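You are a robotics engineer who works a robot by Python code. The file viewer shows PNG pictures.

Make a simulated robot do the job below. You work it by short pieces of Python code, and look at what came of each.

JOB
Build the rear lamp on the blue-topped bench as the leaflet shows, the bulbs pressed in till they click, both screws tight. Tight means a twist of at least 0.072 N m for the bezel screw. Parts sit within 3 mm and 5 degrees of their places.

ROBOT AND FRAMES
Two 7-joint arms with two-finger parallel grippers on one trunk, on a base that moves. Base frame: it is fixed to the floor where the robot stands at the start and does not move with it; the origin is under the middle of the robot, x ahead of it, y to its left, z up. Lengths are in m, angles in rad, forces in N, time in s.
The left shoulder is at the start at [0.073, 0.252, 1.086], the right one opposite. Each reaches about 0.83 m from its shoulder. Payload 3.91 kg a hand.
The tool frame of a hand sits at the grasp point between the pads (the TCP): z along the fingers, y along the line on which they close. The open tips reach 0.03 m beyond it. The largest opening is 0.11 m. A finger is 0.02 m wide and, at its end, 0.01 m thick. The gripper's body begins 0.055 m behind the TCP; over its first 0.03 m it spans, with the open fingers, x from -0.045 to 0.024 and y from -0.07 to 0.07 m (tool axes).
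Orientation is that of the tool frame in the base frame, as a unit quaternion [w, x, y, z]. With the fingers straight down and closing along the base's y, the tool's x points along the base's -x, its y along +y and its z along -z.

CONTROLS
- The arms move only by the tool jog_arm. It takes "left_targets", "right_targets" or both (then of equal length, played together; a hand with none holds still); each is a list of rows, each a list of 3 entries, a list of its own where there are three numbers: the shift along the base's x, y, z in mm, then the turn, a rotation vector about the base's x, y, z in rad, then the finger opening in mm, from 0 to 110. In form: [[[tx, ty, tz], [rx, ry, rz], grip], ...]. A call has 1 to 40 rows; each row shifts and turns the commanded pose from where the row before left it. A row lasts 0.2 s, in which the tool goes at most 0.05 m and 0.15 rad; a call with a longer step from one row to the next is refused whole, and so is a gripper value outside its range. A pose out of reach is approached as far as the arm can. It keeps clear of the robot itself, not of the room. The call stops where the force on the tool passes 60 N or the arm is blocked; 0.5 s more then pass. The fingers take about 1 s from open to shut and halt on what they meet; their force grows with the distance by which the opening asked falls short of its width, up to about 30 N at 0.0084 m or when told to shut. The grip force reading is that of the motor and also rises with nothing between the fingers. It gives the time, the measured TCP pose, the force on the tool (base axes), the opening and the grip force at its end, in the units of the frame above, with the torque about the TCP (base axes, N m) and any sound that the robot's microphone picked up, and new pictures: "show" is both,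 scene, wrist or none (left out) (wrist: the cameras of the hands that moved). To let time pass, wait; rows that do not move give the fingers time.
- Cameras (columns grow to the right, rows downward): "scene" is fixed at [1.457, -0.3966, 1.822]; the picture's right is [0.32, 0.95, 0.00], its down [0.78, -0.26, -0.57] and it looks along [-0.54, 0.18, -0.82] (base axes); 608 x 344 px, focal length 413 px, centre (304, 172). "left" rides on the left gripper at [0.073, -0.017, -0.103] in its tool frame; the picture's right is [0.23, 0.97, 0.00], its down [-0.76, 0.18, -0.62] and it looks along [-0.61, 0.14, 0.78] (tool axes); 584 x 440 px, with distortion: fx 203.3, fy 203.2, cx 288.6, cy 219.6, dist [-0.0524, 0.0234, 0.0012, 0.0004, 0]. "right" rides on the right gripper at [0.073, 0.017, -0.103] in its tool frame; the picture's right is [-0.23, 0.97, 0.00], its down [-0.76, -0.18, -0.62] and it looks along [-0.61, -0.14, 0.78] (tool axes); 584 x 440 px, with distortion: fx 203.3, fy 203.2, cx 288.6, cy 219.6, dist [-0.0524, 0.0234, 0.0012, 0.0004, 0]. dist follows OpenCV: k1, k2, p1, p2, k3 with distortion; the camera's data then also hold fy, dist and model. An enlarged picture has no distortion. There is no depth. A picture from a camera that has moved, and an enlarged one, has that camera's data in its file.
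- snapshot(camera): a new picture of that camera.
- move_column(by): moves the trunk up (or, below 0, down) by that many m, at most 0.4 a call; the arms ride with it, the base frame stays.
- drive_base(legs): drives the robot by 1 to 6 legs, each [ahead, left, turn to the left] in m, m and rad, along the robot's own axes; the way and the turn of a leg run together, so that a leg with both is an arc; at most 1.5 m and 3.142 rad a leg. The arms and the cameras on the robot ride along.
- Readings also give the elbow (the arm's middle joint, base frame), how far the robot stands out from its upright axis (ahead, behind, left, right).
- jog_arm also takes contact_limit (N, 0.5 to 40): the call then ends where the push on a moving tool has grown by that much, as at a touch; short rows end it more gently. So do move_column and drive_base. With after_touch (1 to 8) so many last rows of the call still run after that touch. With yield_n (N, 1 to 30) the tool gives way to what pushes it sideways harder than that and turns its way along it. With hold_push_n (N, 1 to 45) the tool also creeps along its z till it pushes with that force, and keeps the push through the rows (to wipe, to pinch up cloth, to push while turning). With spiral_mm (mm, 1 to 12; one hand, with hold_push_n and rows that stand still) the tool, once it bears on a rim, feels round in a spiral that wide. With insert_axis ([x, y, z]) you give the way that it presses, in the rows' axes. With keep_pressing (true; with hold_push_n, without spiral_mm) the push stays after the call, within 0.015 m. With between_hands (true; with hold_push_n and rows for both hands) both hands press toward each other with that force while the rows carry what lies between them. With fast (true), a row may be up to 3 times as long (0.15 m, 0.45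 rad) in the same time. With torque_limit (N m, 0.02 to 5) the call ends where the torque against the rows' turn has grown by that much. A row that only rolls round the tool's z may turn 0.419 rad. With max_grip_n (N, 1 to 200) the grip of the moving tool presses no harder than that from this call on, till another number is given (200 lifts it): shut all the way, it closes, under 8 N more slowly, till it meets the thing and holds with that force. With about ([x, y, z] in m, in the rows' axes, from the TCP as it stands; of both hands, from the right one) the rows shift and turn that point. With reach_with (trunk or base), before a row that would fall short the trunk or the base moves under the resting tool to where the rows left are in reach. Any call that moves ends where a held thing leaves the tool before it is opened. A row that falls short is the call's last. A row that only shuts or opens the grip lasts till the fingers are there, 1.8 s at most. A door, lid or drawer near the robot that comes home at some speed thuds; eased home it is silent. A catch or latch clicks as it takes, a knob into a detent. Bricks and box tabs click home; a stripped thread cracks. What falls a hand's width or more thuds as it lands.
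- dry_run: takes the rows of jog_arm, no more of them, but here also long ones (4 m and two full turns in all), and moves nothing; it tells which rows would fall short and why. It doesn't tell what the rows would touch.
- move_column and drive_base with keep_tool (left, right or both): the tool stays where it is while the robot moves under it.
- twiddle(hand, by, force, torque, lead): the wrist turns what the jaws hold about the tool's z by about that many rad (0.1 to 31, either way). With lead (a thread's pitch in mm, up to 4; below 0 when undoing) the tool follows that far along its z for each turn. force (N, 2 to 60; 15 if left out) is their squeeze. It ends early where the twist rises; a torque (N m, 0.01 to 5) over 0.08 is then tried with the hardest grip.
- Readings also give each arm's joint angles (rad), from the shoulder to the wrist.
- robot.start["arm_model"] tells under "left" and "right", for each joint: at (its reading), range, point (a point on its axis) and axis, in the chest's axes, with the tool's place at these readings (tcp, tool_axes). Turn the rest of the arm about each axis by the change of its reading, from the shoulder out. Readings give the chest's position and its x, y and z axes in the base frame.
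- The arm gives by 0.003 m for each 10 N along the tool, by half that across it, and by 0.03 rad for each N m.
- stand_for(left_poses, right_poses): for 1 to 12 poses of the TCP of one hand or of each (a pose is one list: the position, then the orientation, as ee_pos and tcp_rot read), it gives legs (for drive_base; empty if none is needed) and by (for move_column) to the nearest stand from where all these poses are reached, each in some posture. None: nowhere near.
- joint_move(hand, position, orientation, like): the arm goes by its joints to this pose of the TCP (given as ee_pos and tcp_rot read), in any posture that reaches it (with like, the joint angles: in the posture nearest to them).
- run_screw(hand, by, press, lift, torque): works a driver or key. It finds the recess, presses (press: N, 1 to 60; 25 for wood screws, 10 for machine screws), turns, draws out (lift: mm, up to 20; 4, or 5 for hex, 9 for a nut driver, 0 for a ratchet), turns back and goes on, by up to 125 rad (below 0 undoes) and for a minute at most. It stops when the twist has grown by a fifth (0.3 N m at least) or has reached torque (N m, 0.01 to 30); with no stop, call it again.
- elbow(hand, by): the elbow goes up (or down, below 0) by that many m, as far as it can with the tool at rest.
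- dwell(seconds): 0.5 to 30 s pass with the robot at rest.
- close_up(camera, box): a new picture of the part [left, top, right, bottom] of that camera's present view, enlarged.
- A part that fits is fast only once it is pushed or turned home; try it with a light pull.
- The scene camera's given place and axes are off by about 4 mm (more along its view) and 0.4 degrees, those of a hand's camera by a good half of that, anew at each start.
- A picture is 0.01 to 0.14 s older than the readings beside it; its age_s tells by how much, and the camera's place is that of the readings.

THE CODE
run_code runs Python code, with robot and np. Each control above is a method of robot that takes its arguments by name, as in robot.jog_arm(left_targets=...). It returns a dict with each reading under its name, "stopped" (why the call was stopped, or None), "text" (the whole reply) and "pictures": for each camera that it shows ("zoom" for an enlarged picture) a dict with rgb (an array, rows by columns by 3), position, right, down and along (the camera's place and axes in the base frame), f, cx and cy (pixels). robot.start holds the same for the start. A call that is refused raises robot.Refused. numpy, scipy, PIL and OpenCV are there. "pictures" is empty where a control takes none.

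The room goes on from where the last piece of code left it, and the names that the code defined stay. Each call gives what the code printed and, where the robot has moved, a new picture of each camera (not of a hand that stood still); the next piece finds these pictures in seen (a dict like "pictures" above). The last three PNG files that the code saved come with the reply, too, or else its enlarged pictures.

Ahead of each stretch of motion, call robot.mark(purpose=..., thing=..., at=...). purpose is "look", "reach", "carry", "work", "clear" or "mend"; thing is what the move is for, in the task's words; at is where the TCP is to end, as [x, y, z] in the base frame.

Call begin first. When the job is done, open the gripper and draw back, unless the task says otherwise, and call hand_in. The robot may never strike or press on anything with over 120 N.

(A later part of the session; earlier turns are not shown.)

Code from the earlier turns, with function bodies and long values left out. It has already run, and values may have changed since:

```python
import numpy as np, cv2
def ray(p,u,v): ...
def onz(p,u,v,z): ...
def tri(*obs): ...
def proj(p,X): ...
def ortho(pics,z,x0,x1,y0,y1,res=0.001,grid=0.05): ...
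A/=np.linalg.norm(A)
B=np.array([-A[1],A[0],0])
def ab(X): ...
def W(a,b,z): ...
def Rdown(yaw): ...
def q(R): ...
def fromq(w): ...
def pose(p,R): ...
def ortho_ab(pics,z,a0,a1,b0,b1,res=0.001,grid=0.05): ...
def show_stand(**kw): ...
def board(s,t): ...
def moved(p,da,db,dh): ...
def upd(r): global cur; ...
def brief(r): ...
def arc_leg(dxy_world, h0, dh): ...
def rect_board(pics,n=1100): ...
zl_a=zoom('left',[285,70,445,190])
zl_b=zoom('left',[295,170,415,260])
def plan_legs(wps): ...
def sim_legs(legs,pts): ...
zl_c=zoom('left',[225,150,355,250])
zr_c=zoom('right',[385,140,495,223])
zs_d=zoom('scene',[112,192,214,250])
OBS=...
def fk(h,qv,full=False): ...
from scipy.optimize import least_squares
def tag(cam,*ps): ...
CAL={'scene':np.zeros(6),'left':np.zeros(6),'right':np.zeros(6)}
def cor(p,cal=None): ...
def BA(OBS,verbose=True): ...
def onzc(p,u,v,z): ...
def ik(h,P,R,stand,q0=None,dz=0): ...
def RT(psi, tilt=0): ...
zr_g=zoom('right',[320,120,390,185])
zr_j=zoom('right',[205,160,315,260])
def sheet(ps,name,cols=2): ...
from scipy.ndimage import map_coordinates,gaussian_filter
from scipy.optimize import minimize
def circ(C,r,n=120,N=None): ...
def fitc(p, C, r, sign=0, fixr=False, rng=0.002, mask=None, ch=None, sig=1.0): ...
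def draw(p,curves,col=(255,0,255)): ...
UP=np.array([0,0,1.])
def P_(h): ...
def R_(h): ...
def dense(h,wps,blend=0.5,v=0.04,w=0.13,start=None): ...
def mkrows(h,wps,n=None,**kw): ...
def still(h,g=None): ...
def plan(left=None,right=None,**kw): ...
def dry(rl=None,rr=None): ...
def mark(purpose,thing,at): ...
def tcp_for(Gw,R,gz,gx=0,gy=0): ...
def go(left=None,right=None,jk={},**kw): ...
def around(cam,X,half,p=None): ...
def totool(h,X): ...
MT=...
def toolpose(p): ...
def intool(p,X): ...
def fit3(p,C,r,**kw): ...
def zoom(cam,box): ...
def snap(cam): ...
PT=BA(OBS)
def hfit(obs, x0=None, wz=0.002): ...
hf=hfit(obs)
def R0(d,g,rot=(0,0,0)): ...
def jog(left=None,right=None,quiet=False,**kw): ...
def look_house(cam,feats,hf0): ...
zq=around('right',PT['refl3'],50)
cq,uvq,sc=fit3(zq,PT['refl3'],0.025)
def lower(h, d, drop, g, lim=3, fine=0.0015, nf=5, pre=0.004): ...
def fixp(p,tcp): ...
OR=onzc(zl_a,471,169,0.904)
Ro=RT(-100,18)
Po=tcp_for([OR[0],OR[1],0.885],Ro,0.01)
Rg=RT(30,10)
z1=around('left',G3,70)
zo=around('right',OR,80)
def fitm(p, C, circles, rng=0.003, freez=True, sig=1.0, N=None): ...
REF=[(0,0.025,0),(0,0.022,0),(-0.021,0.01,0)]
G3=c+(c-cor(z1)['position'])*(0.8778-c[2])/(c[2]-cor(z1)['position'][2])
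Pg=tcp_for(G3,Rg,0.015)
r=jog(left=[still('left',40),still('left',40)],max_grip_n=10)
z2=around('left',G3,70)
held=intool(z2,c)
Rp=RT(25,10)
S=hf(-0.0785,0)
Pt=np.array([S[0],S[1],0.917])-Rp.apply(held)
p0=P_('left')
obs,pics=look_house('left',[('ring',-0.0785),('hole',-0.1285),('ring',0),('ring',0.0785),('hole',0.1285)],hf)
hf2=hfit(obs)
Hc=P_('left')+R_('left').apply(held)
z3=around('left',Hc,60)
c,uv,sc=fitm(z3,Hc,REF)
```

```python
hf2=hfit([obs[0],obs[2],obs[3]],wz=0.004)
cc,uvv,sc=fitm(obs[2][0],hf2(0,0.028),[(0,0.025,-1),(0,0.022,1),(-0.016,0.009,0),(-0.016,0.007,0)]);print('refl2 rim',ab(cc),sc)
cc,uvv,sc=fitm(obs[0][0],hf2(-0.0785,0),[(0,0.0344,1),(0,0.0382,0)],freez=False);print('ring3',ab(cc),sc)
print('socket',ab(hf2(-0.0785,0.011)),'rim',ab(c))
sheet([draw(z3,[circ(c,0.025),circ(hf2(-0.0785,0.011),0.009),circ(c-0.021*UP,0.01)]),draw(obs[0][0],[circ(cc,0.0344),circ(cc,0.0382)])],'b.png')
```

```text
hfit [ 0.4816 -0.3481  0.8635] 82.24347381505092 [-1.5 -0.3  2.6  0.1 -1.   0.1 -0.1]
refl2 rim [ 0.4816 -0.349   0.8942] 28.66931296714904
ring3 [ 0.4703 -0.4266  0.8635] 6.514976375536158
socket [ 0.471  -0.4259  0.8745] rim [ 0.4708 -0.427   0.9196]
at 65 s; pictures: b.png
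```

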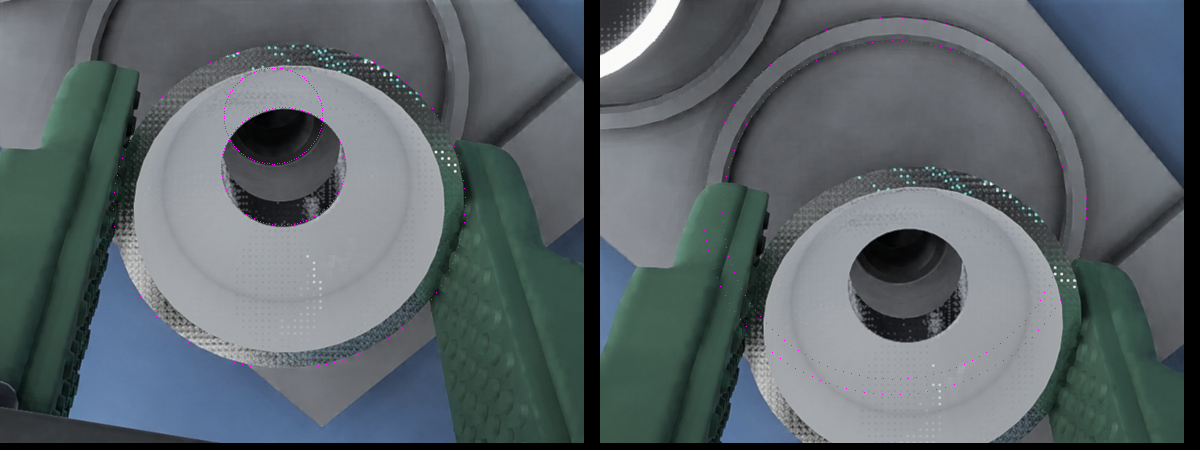

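```python
r=lower('left',0.0007*A+0.0013*B,0.026,40)
Hc=P_('left')+R_('left').apply(held);z3=around('left',Hc,60);c,uv,sc=fitm(z3,Hc,REF[:2]);print('rim',ab(c),intool(z3,c))
cs,uvs,sc=fitm(z3,c-0.016*UP,[(0,0.009,0),(0,0.007,1)]);print('socket',ab(cs))
sheet([draw(z3,[circ(c,0.025),circ(cs,0.009),circ(cs,0.007)])],'a.png',1)
```

```text
left t 67.4 ab [ 0.4679 -0.4264  0.9058] F [-0.7, 0.9, 0.6] T [-0.01, 0.02, -0.03] w 0.0484 gf 8.4
   >> ["stopped in row 9 (left hand): the force on the tool changed by as much as was asked; the commanded pose now lies on the row's line, as far along as the tool got"] 
rim [ 0.4711 -0.4248  0.895 ] [ 0.002  -0.0003  0.0118]
socket [ 0.4721 -0.4244  0.8804]
at 67 s; pictures: scene, left, a.png
```

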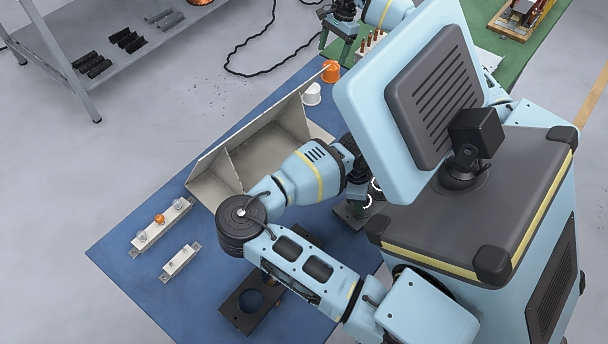

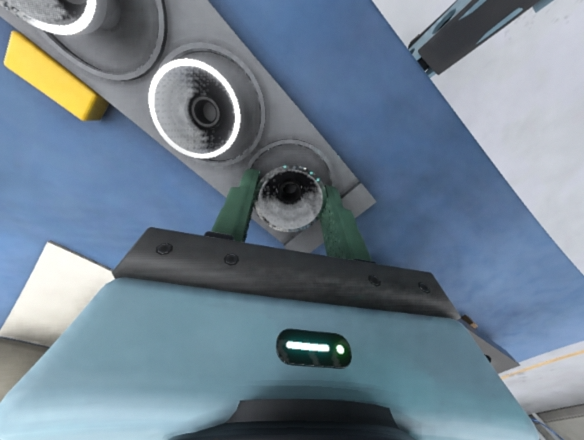

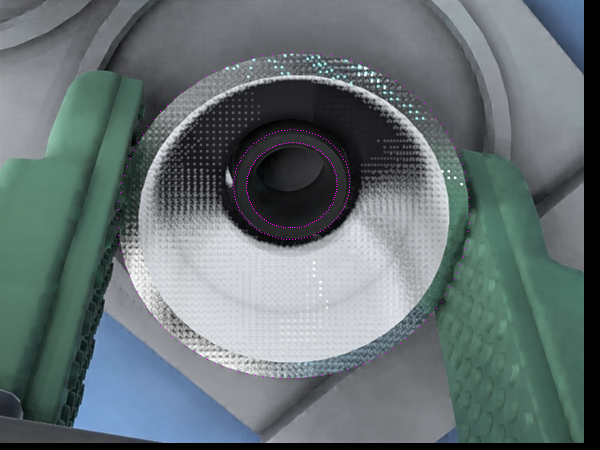

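```python
def toolray(p,u,v):
    o,d=ray(cor(p),u,v);P,R=toolpose(p);return R.inv().apply(o-P),R.inv().apply(d)
def pair(p,uv1,uv2,w):
    (o1,d1),(o2,d2)=toolray(p,*uv1),toolray(p,*uv2)
    def f(x):
        X1=x+[0,-w/2,0];X2=x+[0,w/2,0]
        return np.concatenate([np.cross(X1-o1,d1),np.cross(X2-o2,d2)])*1000
    s=least_squares(f,[0.006,0,0.03]);return s.x,np.round(s.fun,2)
print('left',pair(z1,(111,170),(509,259),0.0721));print('right',pair(zo,(70,235),(477,145),0.0835))
for p,uv,y in [(z1,(473,341),0.036),(zo,(105,306),-0.04175),(zl_b,(323,118),0.055),(zl_b,(273,208),0.055),(zr_j,(100,139),-0.055),(zr_j,(146,225),-0.055)]:
    o,d=toolray(p,*uv);print(p['cam'],o+d*(y-o[1])/d[1], o+d*(0.03-o[2])/d[2])
```

```text
left (array([ 0.0114, -0.0006,  0.0283]), array([-0.03,  0.41,  0.04, -0.06, -0.38,  0.13]))
right (array([0.0092, 0.0004, 0.0286]), array([ 0.02, -0.14, -0.05,  0.01,  0.15, -0.02]))
left [-0.0084  0.036   0.0293] [-0.0089  0.0363  0.03  ]
right [-0.0107 -0.0418  0.0306] [-0.0103 -0.0415  0.03  ]
left [0.0103 0.055  0.0299] [0.0102 0.055  0.03  ]
left [-0.0087  0.055   0.0306] [-0.0083  0.0547  0.03  ]
right [ 0.008  -0.055   0.0307] [ 0.0083 -0.0546  0.03  ]
right [-0.0113 -0.055   0.031 ] [-0.0106 -0.0545  0.03  ]
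at 67 s; pictures: none, as the robot has not moved
```

```python
mark('clear','reflector',P_('left')+0.05*UP)
jog(left=[still('left',60)],quiet=True)
Rg=RT(-90,-10);GB=PT['bulbO'].copy();GB[2]=0.888
Pg=tcp_for(GB,Rg,0.022)
mark('reach','amber bulb',Pg)
p0=P_('left')
go(left=[(p0+0.06*UP,None,60),(W(0.37,-0.70,0.99),RT(-35,0),52),(W(0.22,-0.815,0.975),RT(-80,-8),46),(Pg+0.04*UP,Rg,44)])
zb1=around('left',GB,60);zb2=around('left',PT['bulbA'],55);zb3=around('left',PT['bulbC'],55);zb4=around('left',0.5*(PT['screwA']+PT['screwB']),55)
sheet([zb1,zb2,zb3,zb4],'a.png',2)
```

```text
left t 72.7 ab [ 0.0999 -0.797   0.9509] F [-0.1, -0.6, 1.3] T [0.02, 0.01, 0.01] w 0.0466 gf 0.1
at 73 s; pictures: scene, left, a.png
```

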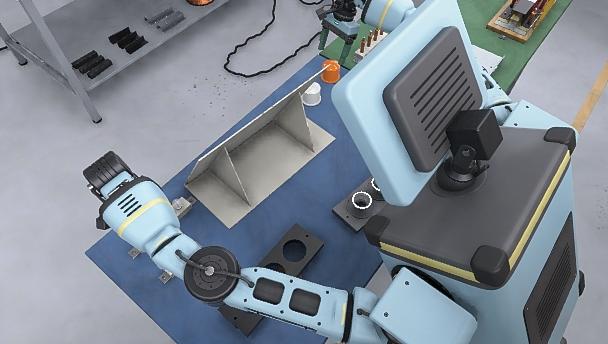

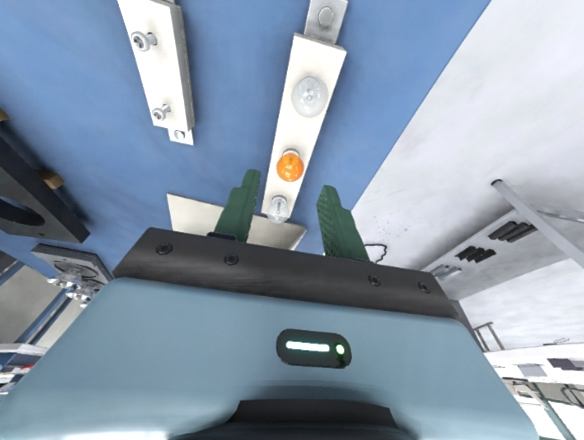

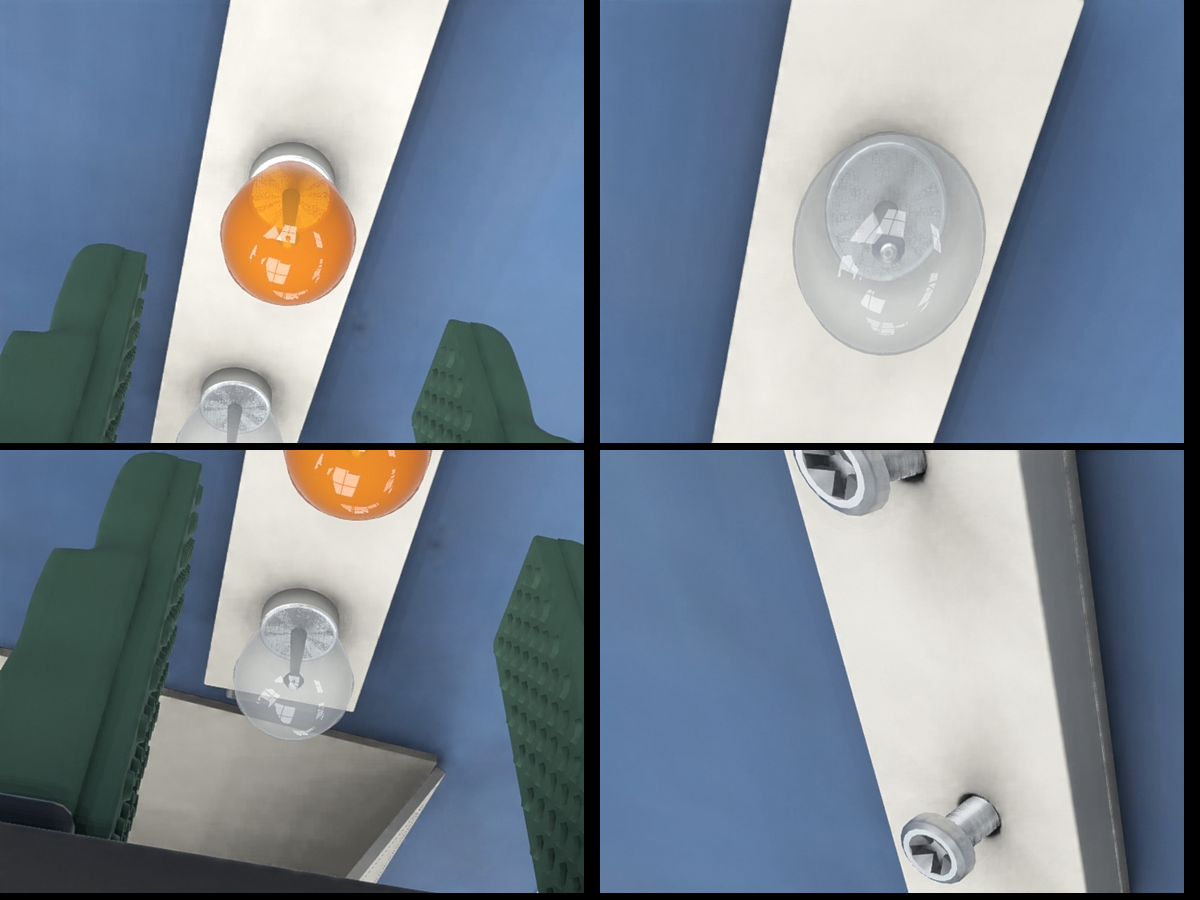

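```python
OBS['bulbO'].append((zb1,288,238));OBS['bulbA'].append((zb2,289,250));OBS['bulbC'].append((zb3,293,231));OBS['screwB'].append((zb4,331,400));OBS['screwA'].append((zb4,228,22))
OBS['rackc1']=[(zb3,354,262),(zs_d,415,28)];OBS['rackc2']=[(zb2,482,2),(zs_d,113,297),(zr_c,425,97),(zl_c,422,153)]
OBS['collarA']=[(zb2,286,211),(zr_c,367,176),(zl_c,365,203),(zs_d,187,271)]
OBS['standc']=[(zb3,445,320),(zs_d,467,-1)]
OBS.pop('standc')
PT=BA(OBS,False)
for k in ['bulbO','bulbA','bulbC','screwA','screwB','rackc1','rackc2','collarA','refl3','h2','bzhole','boltB']: print(k,ab(PT[k]),[np.round(proj(cor(p),PT[k])[0]-[u,v],1).tolist() for p,u,v in OBS[k]])
print(CAL)
def sph_outline(p,C,r,n=90):
    o=cor(p)['position'];d=C-o;L=np.linalg.norm(d);d=d/L
    return circ(C-d*r*r/L,r*np.sqrt(1-r*r/L/L),n,N=d)
def fits(p,C,r,fixr=False,mask=None):
    pc=cor(p);im=np.stack([gaussian_filter(p['rgb'][...,i].astype(float),1) for i in range(3)],-1);dd=1.3*np.linalg.norm(C-pc['position'])/p['f']
    def samp(P):
        uv=proj(pc,P);return np.stack([map_coordinates(im[...,i],[uv[:,1],uv[:,0]],order=1,mode='nearest') for i in range(3)],-1)
    def cost(x):
        c=C+[x[0],x[1],0];rr=r+(0 if fixr else x[2]);g=np.sqrt(np.linalg.norm(samp(sph_outline(p,c,rr+dd))-samp(sph_outline(p,c,rr-dd)),axis=1));return -g.mean()
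    best=min((cost([a,b,c]),a,b,c) for a in np.linspace(-.003,.003,13) for b in np.linspace(-.003,.003,13) for c in ([0] if fixr else [-.0005,0,.0005]))
    x0=np.array(best[1:],float);s=minimize(cost,x0,method='Nelder-Mead',options=dict(initial_simplex=np.vstack([x0,x0+np.eye(3)*0.0003]),xatol=1e-5,fatol=1e-4))
    return C+[s.x[0],s.x[1],0],r+(0 if fixr else s.x[2]),-s.fun
pics=[]
for p,k in [(zb1,'bulbO'),(zb2,'bulbA'),(zb3,'bulbC'),(zr_c,'bulbO')]:
    c,rb,sc=fits(p,PT[k],0.012);print(k,ab(c),rb,sc)
    pics.append(draw(p,[sph_outline(p,c,rb),circ(c-0.016*UP,0.008),circ(c-0.021*UP,0.008)]))
sheet(pics,'a.png')
```

```text
bulbO [ 0.1004 -0.7925  0.894 ] [[0.4, 0.1], [-1.4, 2.0], [-1.6, -0.4], [0.8, -1.3]]
bulbA [ 0.1005 -0.8503  0.8947] [[0.7, 0.6], [-4.7, 2.6], [-1.6, -1.2], [1.6, -3.0]]
bulbC [ 0.1003 -0.7341  0.8939] [[-0.4, -0.9], [-0.2, -0.5], [0.1, 0.5]]
screwA [ 0.2107 -0.853   0.8878] [[-2.0, 1.4], [0.2, -0.8], [1.3, -1.8]]
screwB [ 0.2107 -0.8095  0.8867] [[-1.0, 0.1], [-0.7, 0.9], [0.7, 0.8]]
rackc1 [ 0.0821 -0.7072  0.8742] [[-0.4, -0.6], [-0.2, -0.6]]
rackc2 [ 0.0827 -0.8762  0.8723] [[-0.1, 0.2], [1.0, 0.4], [0.9, -0.3], [-0.3, -0.2]]
collarA [ 0.1006 -0.8496  0.8784] [[-1.0, 1.3], [0.5, -2.7], [-0.7, 0.3], [0.0, -0.1]]
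refl3 [ 0.3366 -0.428   0.8832] [[1.0, -1.1], [1.5, -0.5], [0.6, 0.9], [0.9, 2.0], [-2.2, -0.8]]
h2 [ 0.4634 -0.4752  0.8711] [[1.9, -0.7], [-2.5, -1.9], [0.6, -1.4], [-3.3, -1.2], [6.2, -3.9], [-2.9, 2.3]]
bzhole [ 0.4203 -0.8483  0.8865] [[1.3, 0.4], [0.4, 0.7], [-0.1, 0.8], [0.8, -0.5]]
boltB [ 0.1002 -0.8887  0.8572] [[0.4, -0.2], [1.2, 0.5], [1.6, 1.5]]
{'scene': array([-0.0035, -0.005 , -0.0051, -0.0017,  0.0088, -0.0004]), 'left': array([-0.0009,  0.0015, -0.009 ,  0.0007,  0.0011,  0.0019]), 'right': array([-0.0006,  0.0032, -0.0067,  0.0022,  0.0009,  0.0054])}
bulbO [ 0.1006 -0.7922  0.894 ] 0.012221951413567595 9.127918159982515
bulbA [ 0.1009 -0.8501  0.8947] 0.012272826589523727 6.698642188398529
bulbC [ 0.1004 -0.7346  0.8939] 0.01225055488859581 5.069371296491881
bulbO [ 0.1029 -0.7939  0.894 ] 0.01203567037348986 9.090543719283652
at 73 s; pictures: a.png
```

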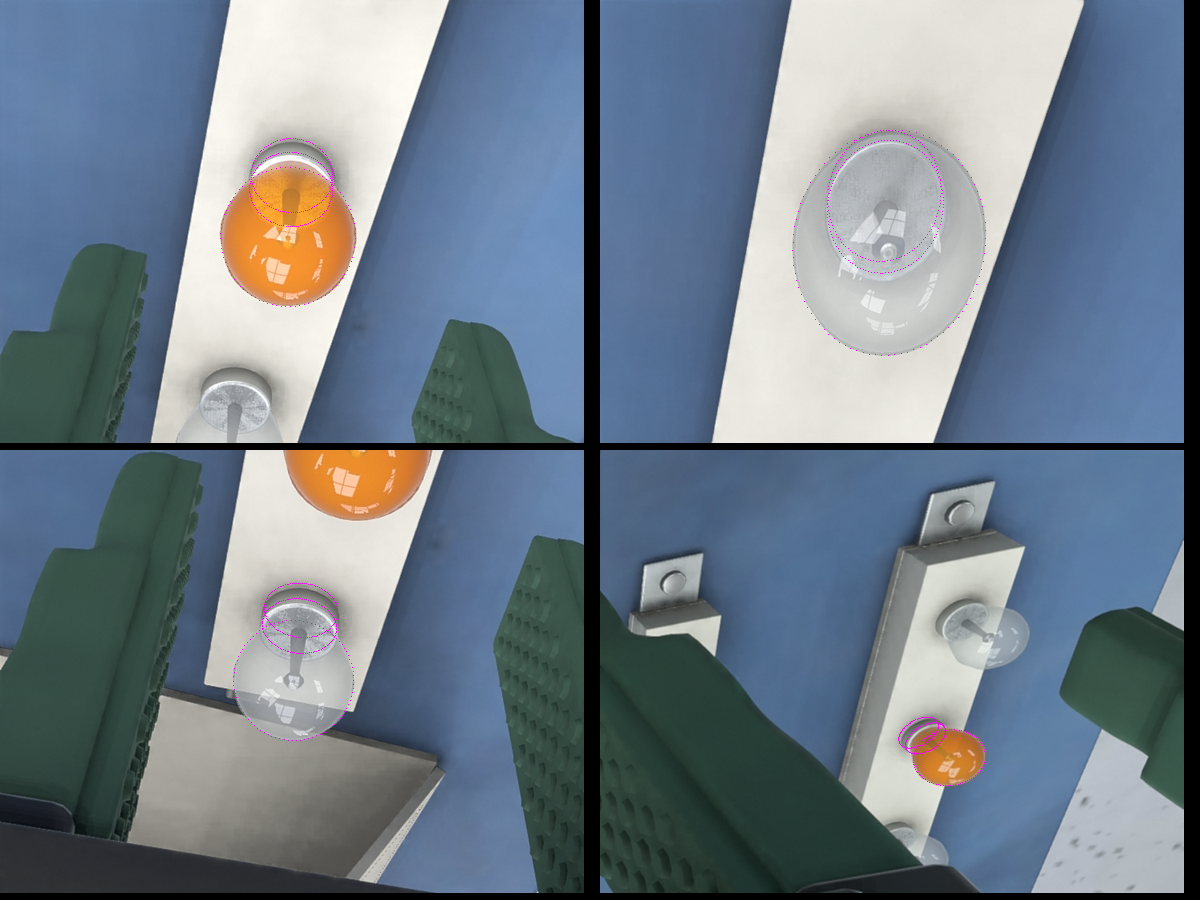

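```python
TIPS=[(z1,(111,170),(0.0097,-0.036)),(z1,(509,259),(0.0097,0.036)),(z1,(473,341),(-0.0097,0.036)),(zl_b,(323,118),(0.0097,0.055)),(zl_b,(273,208),(-0.0097,0.055)),
(zb1,(147,253),(0.0097,-0.0233)),(zb1,(449,320),(0.0097,0.0233)),(zb1,(412,416),(-0.0097,0.0233)),
(zo,(70,235),(0.0097,-0.04175)),(zo,(477,145),(0.0097,0.04175)),(zo,(105,306),(-0.0097,-0.04175)),(zr_j,(100,139),(0.0097,-0.055)),(zr_j,(146,225),(-0.0097,-0.055)),(zr_g,(342,270),(0.0097,0.055))]
from scipy.sparse import lil_matrix
def BA(OBS,show=None):
    names=list(OBS);X0=np.array([tri(*[(cor(p),u,v) for p,u,v in OBS[k]])[0] for k in names])
    keys={};pics={}
    for k in names:
        for p,u,v in OBS[k]:
            if p['cam']!='scene': keys.setdefault((p['cam'],)+tuple(np.round(p['position'],3)),len(keys))
            pics[id(p)]=p
    nk=len(keys);sig=np.array([.004,.004,.006,.007,.007,.007]+[.0023]*3+[.004]*3+[.0023]*3+[.004]*3)
    TW=[]
    for p,uv,(x,y) in TIPS:
        P,R=toolpose(p);TW.append(P+R.apply([x,y,0.0298]))
    def getp(p,cal,off):
        pc=cor(p,cal)
        if p['cam']!='scene':
            j=keys[(p['cam'],)+tuple(np.round(p['position'],3))];pc['position']=pc['position']+off[j]
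        return pc
    def res(x):
        cal={'scene':x[:6],'left':x[6:12],'right':x[12:18]};off=x[18:18+3*nk].reshape(-1,3);X=x[18+3*nk:].reshape(-1,3)
        out=[x[:18]/sig,off.ravel()/0.0007];cache={i:getp(p,cal,off) for i,p in pics.items()}
        for (p,uv,_),Xw in zip(TIPS,TW):
            pc=cor(p,cal);out.append((proj(pc,Xw)[0]-uv)/(0.0003*p['f']/0.16))
        for i,k in enumerate(names):
            for p,u,v in OBS[k]:
                pc=cache[id(p)];s=np.hypot(1.0,0.0002*p['f']/np.linalg.norm(X[i]-pc['position']))
                out.append((proj(pc,X[i])[0]-[u,v])/s)
        return np.concatenate(out)
    x0=np.concatenate([np.zeros(18+3*nk),X0.ravel()])
    s=least_squares(res,x0,loss='soft_l1',f_scale=2,x_scale=0.003,max_nfev=25)
    CAL.update({'scene':s.x[:6],'left':s.x[6:12],'right':s.x[12:18]})
    print({k:np.round(v*1000,1) for k,v in CAL.items()});print('pose noise rms',s.x[18:18+3*nk].std(),'tips',np.round(s.fun[18+3*nk:18+3*nk+2*len(TIPS)],1))
    PT={k:s.x[18+3*nk+3*i:21+3*nk+3*i] for i,k in enumerate(names)}
    for k in (show or []): print(k,ab(PT[k]))
    return PT
PT=BA(OBS,['bulbO','bulbA','bulbC','screwA','screwB','rackc1','rackc2','collarA','refl1','refl2','refl3','h1','h2','s1','s2','s3','ring1','ring2','ring3','bzhole','bzhole1','bzc1b','boltB','stand','white','red','tip'])
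for p,k in [(zb1,'bulbO'),(zb2,'bulbA'),(zb3,'bulbC')]:
    c,rb,sc=fits(p,PT[k],0.012);print(k,ab(c),rb,sc)
```

```text
{'scene': array([-0.4, -0.6,  2.6, -0.6,  6.4,  1.5]), 'left': array([-0.6, -0.3, -3. ,  3.3, -0.2,  0.6]), 'right': array([-0.6,  1.3, -2.1,  3.1,  0.2,  3.5])}
pose noise rms 0.0006081144331460355 tips [ 1.   1.6 -0.4 -1.8 -1.1 -0.2  0.6 -1.2  0.4  1.5  1.2  1.  -0.7 -1.1 -1.4  1.5  1.  -1.  -1.6  0.7  0.5  1.1 -1.  -0.8 -0.7  0.4  0.  -0.7]
bulbO [ 0.1002 -0.791   0.8881]
bulbA [ 0.1003 -0.8485  0.8888]
bulbC [ 0.1001 -0.7326  0.8875]
screwA [ 0.2104 -0.8513  0.8818]
screwB [ 0.2104 -0.8078  0.8806]
rackc1 [ 0.0818 -0.7058  0.8677]
rackc2 [ 0.0826 -0.8746  0.8668]
collarA [ 0.1004 -0.8482  0.8726]
refl1 [ 0.2516 -0.0868  0.8785]
refl2 [ 0.2166 -0.1935  0.8786]
refl3 [ 0.3367 -0.4281  0.8787]
h1 [ 0.4984 -0.2212  0.8638]
h2 [ 0.4633 -0.4754  0.8648]
s1 [ 0.4916 -0.2715  0.874 ]
s2 [ 0.4808 -0.3488  0.8744]
s3 [ 0.4702 -0.4264  0.8741]
ring1 [ 0.4914 -0.2704  0.8618]
ring2 [ 0.4808 -0.3483  0.863 ]
ring3 [ 0.4702 -0.4258  0.8639]
bzhole [ 0.4203 -0.8467  0.8817]
bzhole1 [ 0.4188 -0.5906  0.8809]
bzc1b [ 0.4649 -0.8583  0.8617]
boltB [ 0.1003 -0.8872  0.8519]
stand [ 0.2769 -0.2711  0.8492]
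white [ 0.1149 -0.1857  0.9039]
red [ 0.3219 -0.181   0.9047]
tip [ 0.3249 -0.1023  0.8512]
bulbO [ 0.1    -0.7891  0.8881] 0.012243461314052732 9.112237308891958
bulbA [ 0.1003 -0.8471  0.8888] 0.012307720032939885 6.695170477395446
bulbC [ 0.0983 -0.735   0.8875] 0.012500132223625334 5.290001668766032
at 73 s; pictures: none, as the robot has not moved
```

```python
GB=W(0.100,-0.7897,0.888);Pg=tcp_for(GB,Rg,0.0225)
mark('reach','amber bulb',Pg)
go(left=[(Pg,Rg,36)],v=0.022)
r=jog(left=[still('left',15),still('left',15)],max_grip_n=12)
assert 0.02<r['left_gripper_width']<0.026
mark('carry','amber bulb',hf(0.0785,0)+0.06*UP)
r=go(left=[(P_('left')+0.04*UP,None)],v=0.02)
Hc=P_('left')+R_('left').apply([0,0,0.0225]);zh=around('left',Hc,49)
c,rb,sc=fits(zh,Hc,0.01225);print(intool(zh,c),rb,sc)
sheet([draw(zh,[sph_outline(zh,c,rb),circ(c-0.021*UP,0.008),circ(c-0.033*UP,0.0065)]),zh],'a.png')
```

```text
left t 73.8 ab [ 0.1    -0.7935  0.9077] F [0.8, 0.4, -0.1] T [0.01, 0.02, -0.02] w 0.0366 gf 0.1
left t 75.2 ab [ 0.1    -0.7935  0.9077] F [-0.5, 0.7, -0.4] T [0.05, -0.02, 0.0] w 0.0228 gf 11.3
left t 76.4 ab [ 0.1014 -0.7932  0.9491] F [-0.6, 0.6, -0.2] T [0.02, -0.02, 0.0] w 0.0228 gf 11.2
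[-0.0022  0.0004  0.0237] 0.012449798762393665 6.68932031384734
at 76 s; pictures: scene, left, a.png
```

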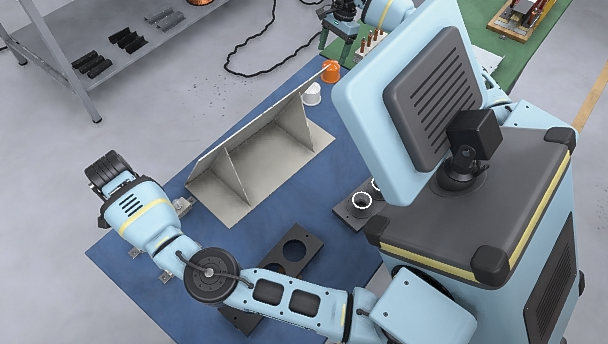

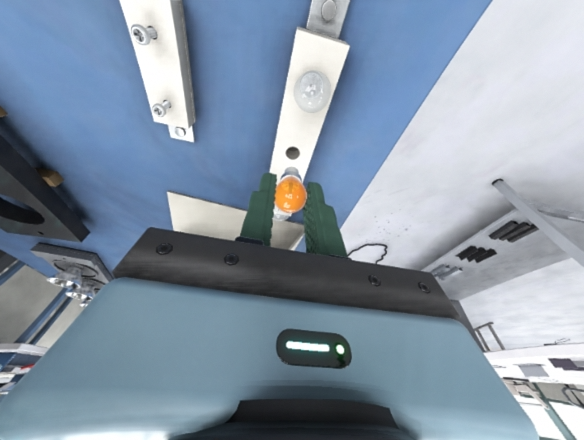

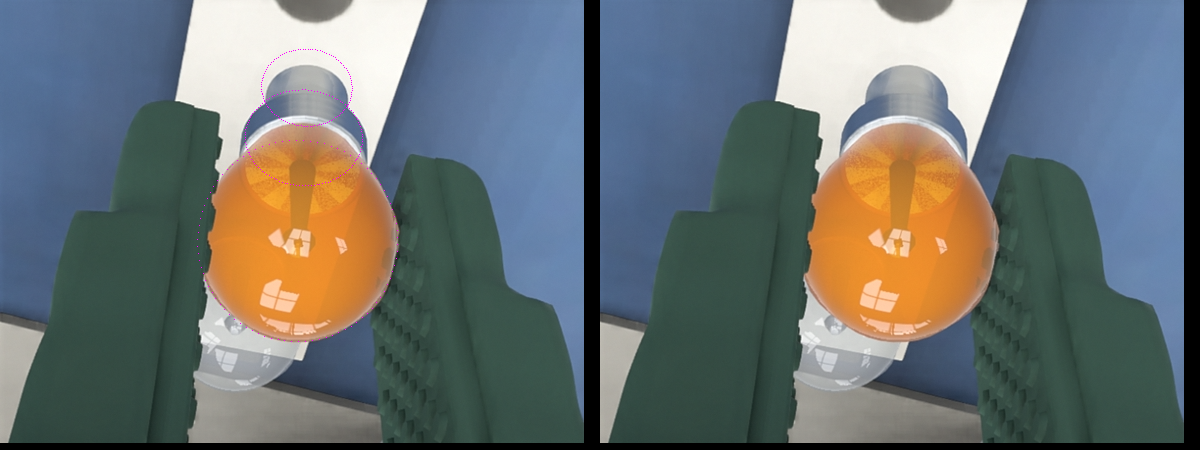

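```python
held=np.array([-0.0009,0.0001,0.0213])
def hf(s,dz):
    return W(0.4810,-0.3484,0.8645)+s*(0.1375*A+0.9905*B)+dz*UP
S=hf(0.0785,0);Rp=RT(-90,-10)
Pt=np.array([S[0],S[1],0.915])-Rp.apply(held)
mark('carry','amber bulb',Pt-0.01*UP)
go(left=[(W(0.22,-0.80,0.972),Rp),(W(0.36,-0.68,0.98),Rp),(np.array([Pt[0],Pt[1],0.972])-0.01*B,Rp),(Pt,Rp)])
def see_bulb(s,hold=True):
    Hc=P_('left')+R_('left').apply(held);p=snap('left');z=around('left',Hc-0.015*UP,60,p)
    c,rb,sc=fits(z,Hc,0.01225,fixr=True)
    cr,uv,sc2=fitm(z,hf(s,0.028),[(0,0.025,0),(0,0.022,0)],freez=False)
    print('globe',ab(c),intool(z,c),'rim',ab(cr),round(sc2,1))
    return z,c,cr
zh,c,cr=see_bulb(0.0785)
obs,pics=look_house('left',[('ring',0.0785),('ring',0),('ring',-0.0785),('hole',-0.1285)],hf)
hf2=hfit(obs)
sheet([draw(zh,[sph_outline(zh,c,0.01225),circ(c-0.030*UP,0.0058),circ(cr,0.025),circ(hf2(0.0785,0.012),0.009),circ(hf2(0.0785,0.012),0.007)]),zh]+pics[:2],'a.png')
```

```text
left t 81.0 ab [ 0.4919 -0.274   0.9362] F [0.3, -0.6, 0.1] T [-0.03, 0.01, -0.01] w 0.0228 gf 11.7
globe [ 0.4913 -0.2705  0.9154] [-0.0003 -0.0001  0.0207] rim [ 0.4919 -0.269   0.8925] 11.2
ring 0.0785 offset [-0.0007  0.0014  0.    ] 2.7
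ring 0 offset [0.0001 0.0019 0.    ] 1.7
ring -0.0785 offset [-0.0041 -0.0009  0.    ] 0.0
hole -0.1285 offset [-0.0041 -0.0009  0.    ] 0.0
hfit [ 0.4798 -0.3483  0.8665] 81.0195881742329 [ -3.2  -2.4  15.7 -11.3 -16.1   7.6   2.8  -0.1   1.2]
at 81 s; pictures: scene, left, a.png
```

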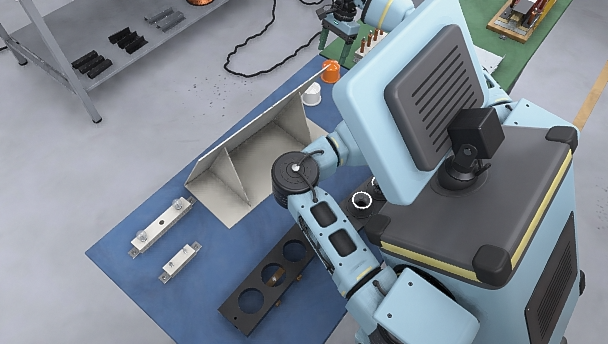

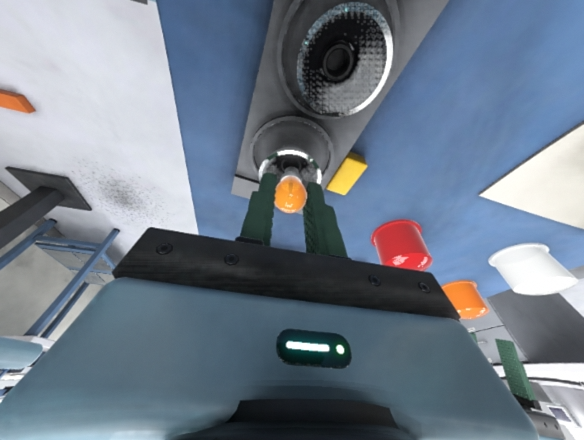

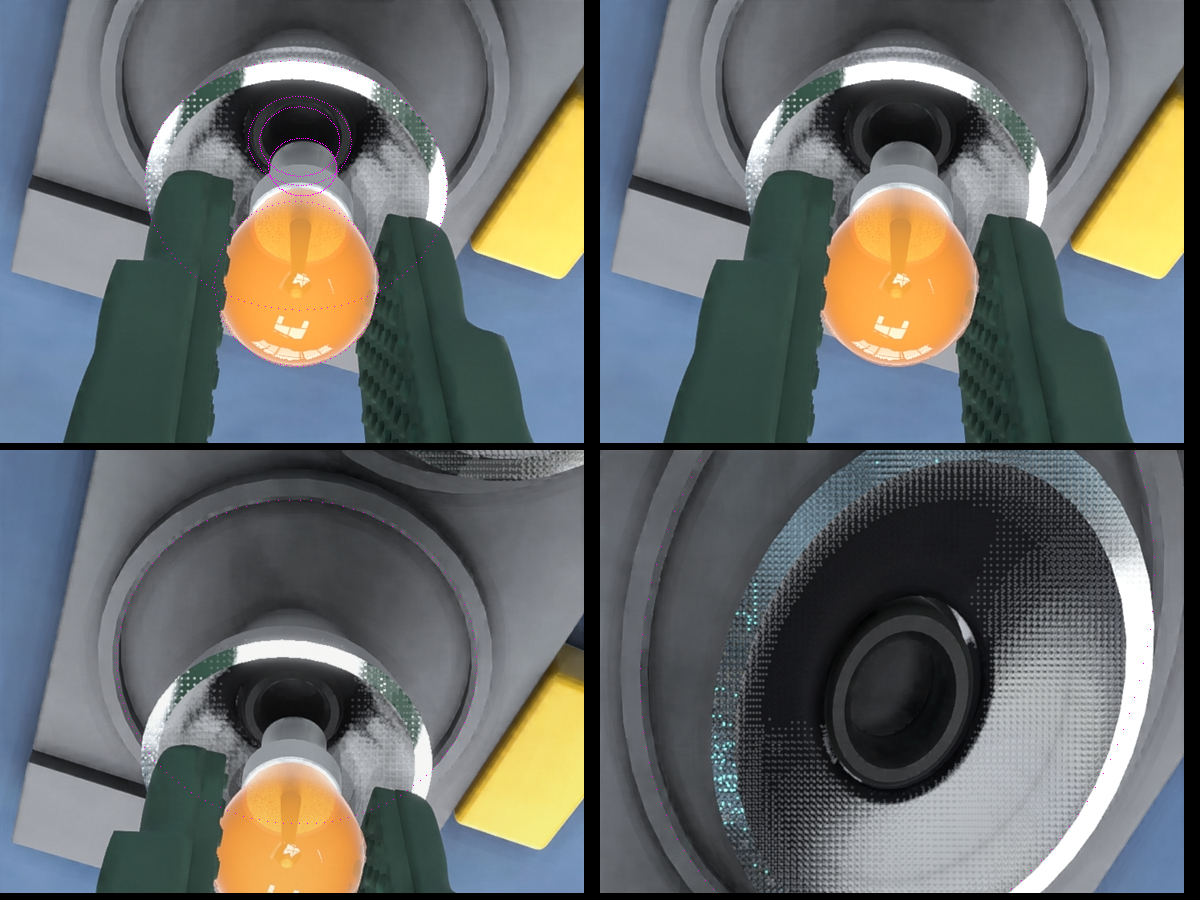

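```python
SOC=[(0,0.009,-1),(0,0.007,1)]
p=snap('left');za=around('left',hf(0,0.012),49,p);zb=around('left',hf(0.0785,0.012),49,p)
s2,uv2,sc2=fitm(za,hf(0,0.012),SOC+[(0.0155,0.025,0),(0.0155,0.022,0)][:0]);s1,uv1,sc1=fitm(zb,hf(0.0785,0.012),SOC,freez=False)
print(ab(s2),sc2,ab(s1),sc1)
hf2=hfit([(za,*uv2,0,0.012),(zb,*uv1,0.0785,0.012),obs[0],obs[1]],wz=0.003);print(ab(hf2(0.0785,0.012)))
c,rb,sc=fits(zb,c,0.01225);o=cor(zb)['position'];c3=o+(c-o)*0.01225/rb;print('globe',ab(c),rb,ab(c3),intool(zb,c3))
sheet([draw(za,[circ(s2,0.009),circ(s2,0.007)]),draw(zb,[circ(s1,0.009),circ(s1,0.007),circ(c3-0.030*UP,0.0058),circ(c3-0.021*UP,0.008),circ(c3-0.016*UP,0.008),sph_outline(zb,c3,0.01225)])],'a.png')
```

```text
[ 0.4818 -0.3476  0.8806] 7.668009432642185 [ 0.4916 -0.2703  0.8765] 3.789162751927913
hfit [ 0.4807 -0.3466  0.8627] 82.3428021051808 [-0.9  2.7  0.6  2.2 -0.7 -3.1  1.2 -3.5 -0.4]
[ 0.4912 -0.2688  0.8747]
globe [ 0.4907 -0.271   0.9154] 0.011552288231595738 [ 0.4896 -0.2652  0.9087] [-0.0044  0.0016  0.0282]
at 81 s; pictures: a.png
```

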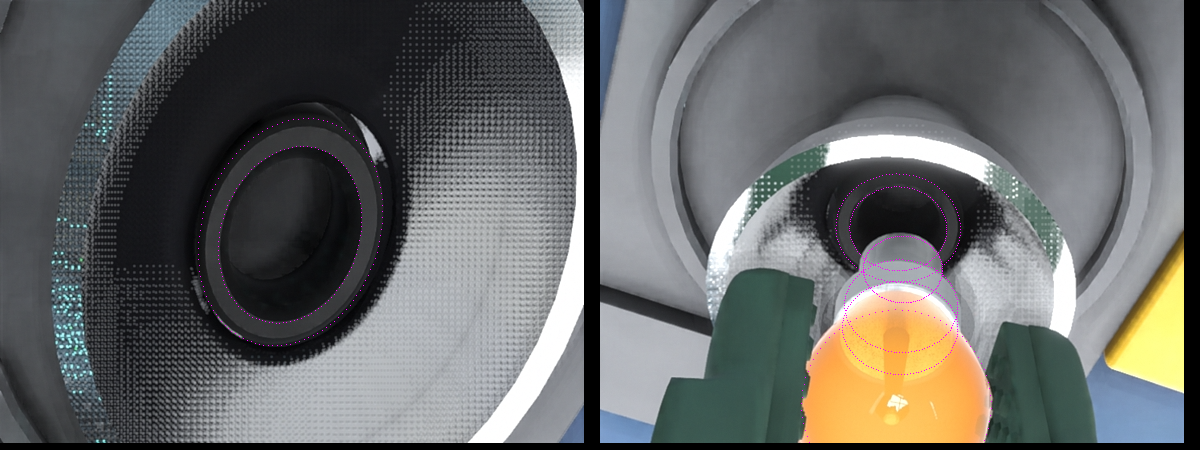

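```python
r=lower('left',0.0005*A+0.0003*B,0.011,15,lim=3,nf=6)
zh,c,cr=see_bulb(0.0785)
sheet([draw(zh,[sph_outline(zh,c,0.01225),circ(cr,0.025),circ(cr-0.016*UP,0.009)]),zh],'a.png')
```

```text
left t 82.7 ab [ 0.4902 -0.2736  0.9272] F [-0.5, -0.5, 1.4] T [-0.02, 0.01, -0.02] w 0.0228 gf 11.1
   >> ["stopped in row 6 (left hand): the force on the tool changed by as much as was asked; the commanded pose now lies on the row's line, as far along as the tool got"] 
globe [ 0.4902 -0.2698  0.9064] [-0.0008  0.0001  0.0215] rim [ 0.492  -0.2678  0.8925] 11.3
at 83 s; pictures: scene, left, a.png
```

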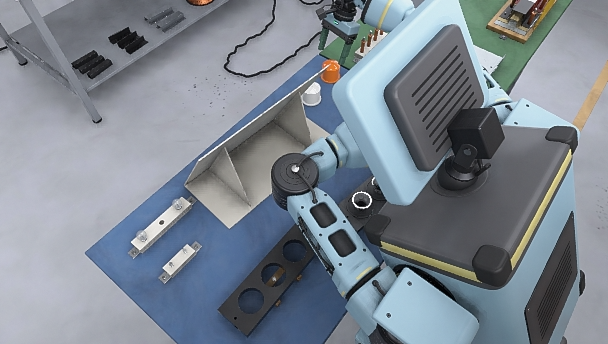

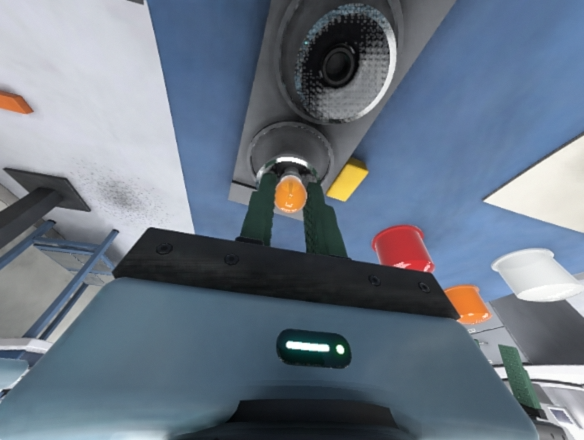

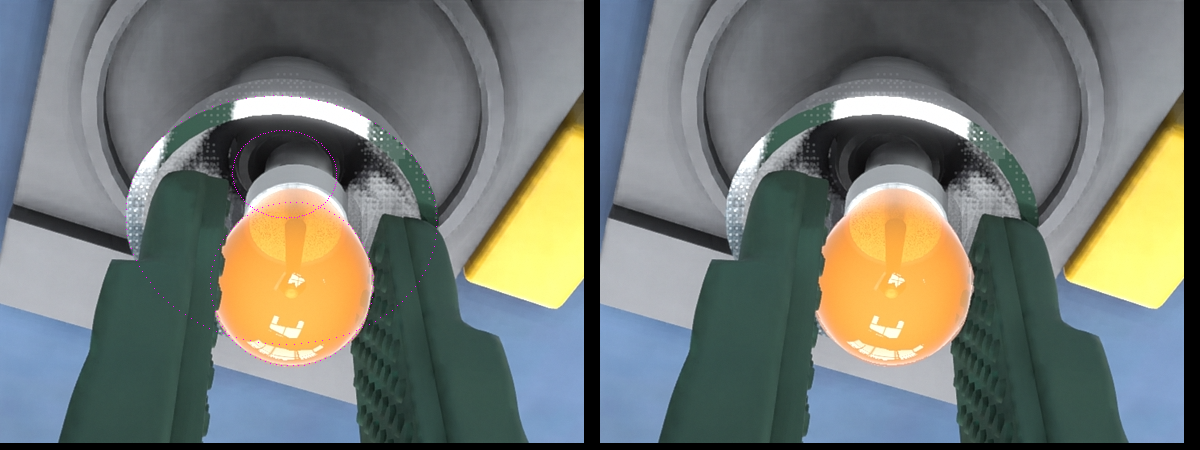

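```python
def bright(p,g=0.55): 
    n=dict(p);n['rgb']=(255*(p['rgb']/255.)**g).astype(np.uint8);return n
p=snap('left');zb=around('left',hf(0.0785,0.015),36,p);za=around('left',hf(0,0.012),49,p)
s2,uv2,sc2=fitm(za,hf(0,0.012),[(0,0.0088,-1),(0,0.0068,1)],freez=False)
s1=s2+hf(0.0785,0)-hf(0,0);print(ab(s2),sc2,ab(s1),ab(c))
sheet([draw(bright(zb),[circ(s1,0.0088),circ(s1,0.0068),circ(c-0.030*UP,0.0058)]),bright(zb)],'a.png')
```

```text
[ 0.481  -0.3465  0.8765] 5.500152256260918 [ 0.4918 -0.2687  0.8765] [ 0.4902 -0.2698  0.9064]
at 83 s; pictures: a.png
```

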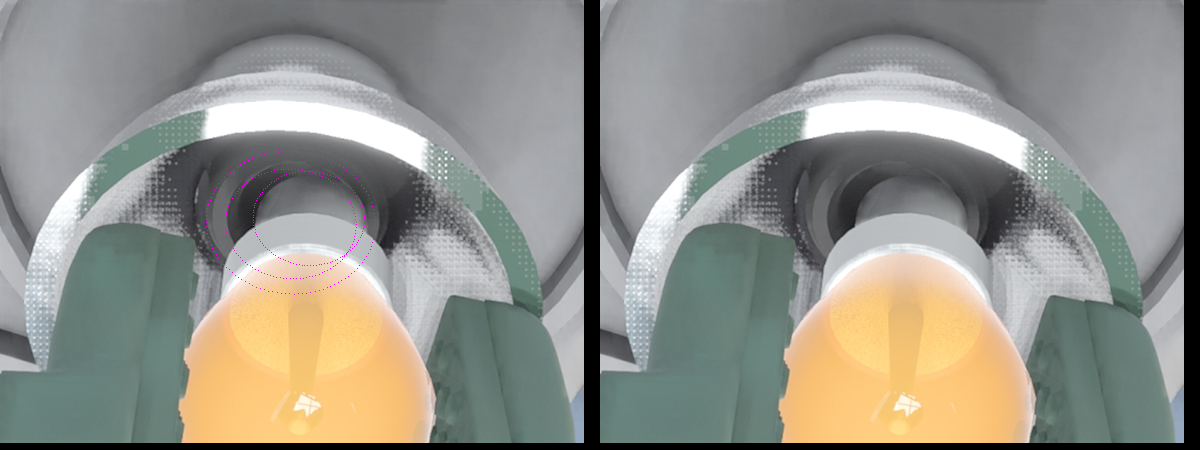

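```python
mark('mend','amber bulb',P_('left')+0.0017*A-0.004*UP)
rows=[R0(0.001*UP+0.001*A,15),R0(0.0008*A+0.0003*B,15)]+[R0(-0.0012*UP,15)]*8
r=jog(left=rows,contact_limit=3)
zh,c,cr=see_bulb(0.0785)
zb=around('left',hf(0.0785,0.015),36)
sheet([draw(zh,[sph_outline(zh,c,0.01225),circ(cr,0.025)]),bright(zb)],'a.png')
```

```text
left t 84.3 ab [ 0.4942 -0.2744  0.9262] F [-0.2, -0.3, 0.4] T [0.02, -0.03, -0.01] w 0.0228 gf 11.0
   >> ["stopped in row 6 (left hand): the force on the tool changed by as much as was asked; the commanded pose now lies on the row's line, as far along as the tool got"] 
globe [ 0.4937 -0.2699  0.9054] [-0.0011  0.0002  0.0219] rim [ 0.493  -0.2691  0.8925] 11.0
at 84 s; pictures: scene, a.png
```

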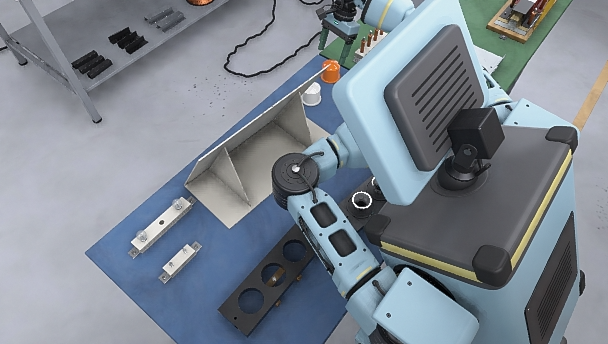

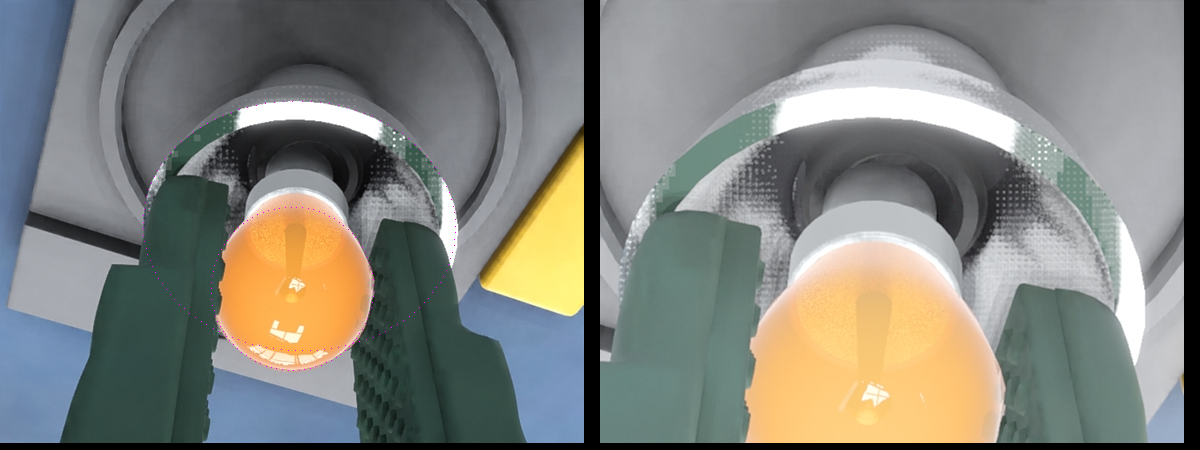

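```python
rows=[R0(-0.0006*A,15),R0(-0.0005*A+0.0003*B,15)]+[R0(-0.001*UP,15)]*6
r=jog(left=rows,contact_limit=3)
zh,c,cr=see_bulb(0.0785)
zb=around('left',hf(0.0785,0.015),36)
sheet([draw(zh,[sph_outline(zh,c,0.01225),circ(cr,0.025)]),bright(zb)],'a.png')
```

```text
left t 85.8 ab [ 0.4912 -0.2757  0.9261] F [0.6, 0.0, 0.5] T [-0.03, -0.01, 0.01] w 0.0228 gf 11.6
   >> ["stopped in row 5 (left hand): the force on the tool changed by as much as was asked; the commanded pose now lies on the row's line, as far along as the tool got"] 
globe [ 0.4906 -0.2707  0.9053] [-0.0009  0.0001  0.0216] rim [ 0.4898 -0.2699  0.8925] 11.1
at 86 s; pictures: scene, a.png
```

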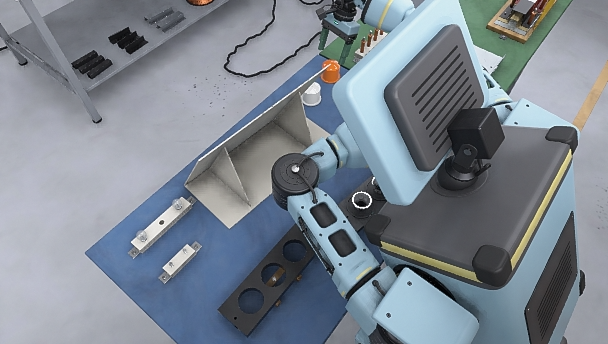

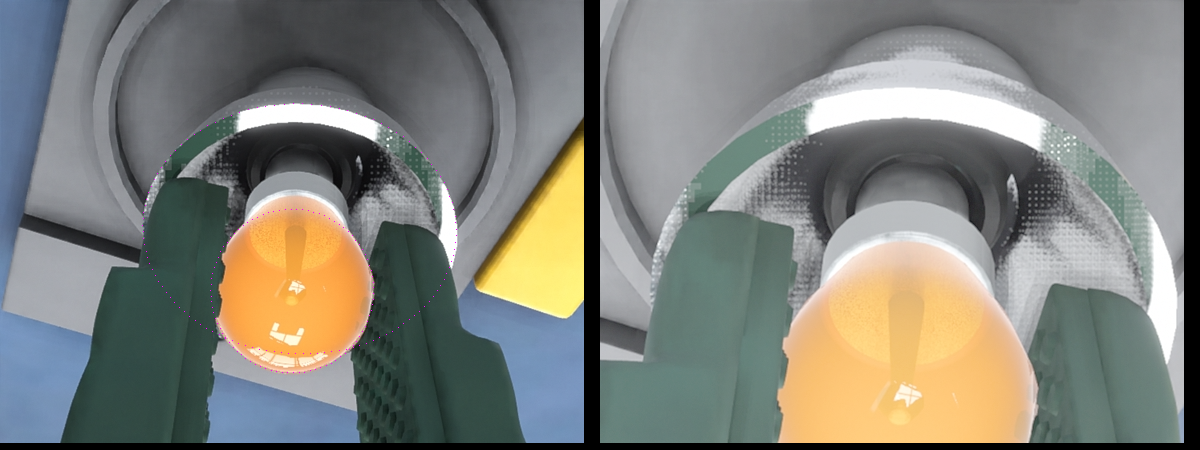

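```python
mark('work','amber bulb',P_('left')+0.012*UP)
r=jog(left=[R0(0.0005*UP,28),still('left',28)])
zb=around('left',hf(0.0785,0.022),42)
c1,rb,sc=fits(zb,hf(0.0785,0.037),0.01225,fixr=True)
o=cor(zb)['position'];ax=0.5*(cr+c);t=np.linalg.lstsq((c1-o)[:2,None],(ax-o)[:2],rcond=None)[0][0];cz=o+(c1-o)*t;print('globe now',ab(cz))
sheet([draw(bright(zb,0.8),[sph_outline(zb,c1,0.01225)]),bright(zb)],'a.png')
```

```text
left t 86.8 ab [ 0.4916 -0.274   0.9271] F [-0.9, -0.1, 0.0] T [0.01, 0.01, -0.01] w 0.0288 gf 0.2
globe now [ 0.4908 -0.2702  0.8959]
at 87 s; pictures: scene, left, a.png
```

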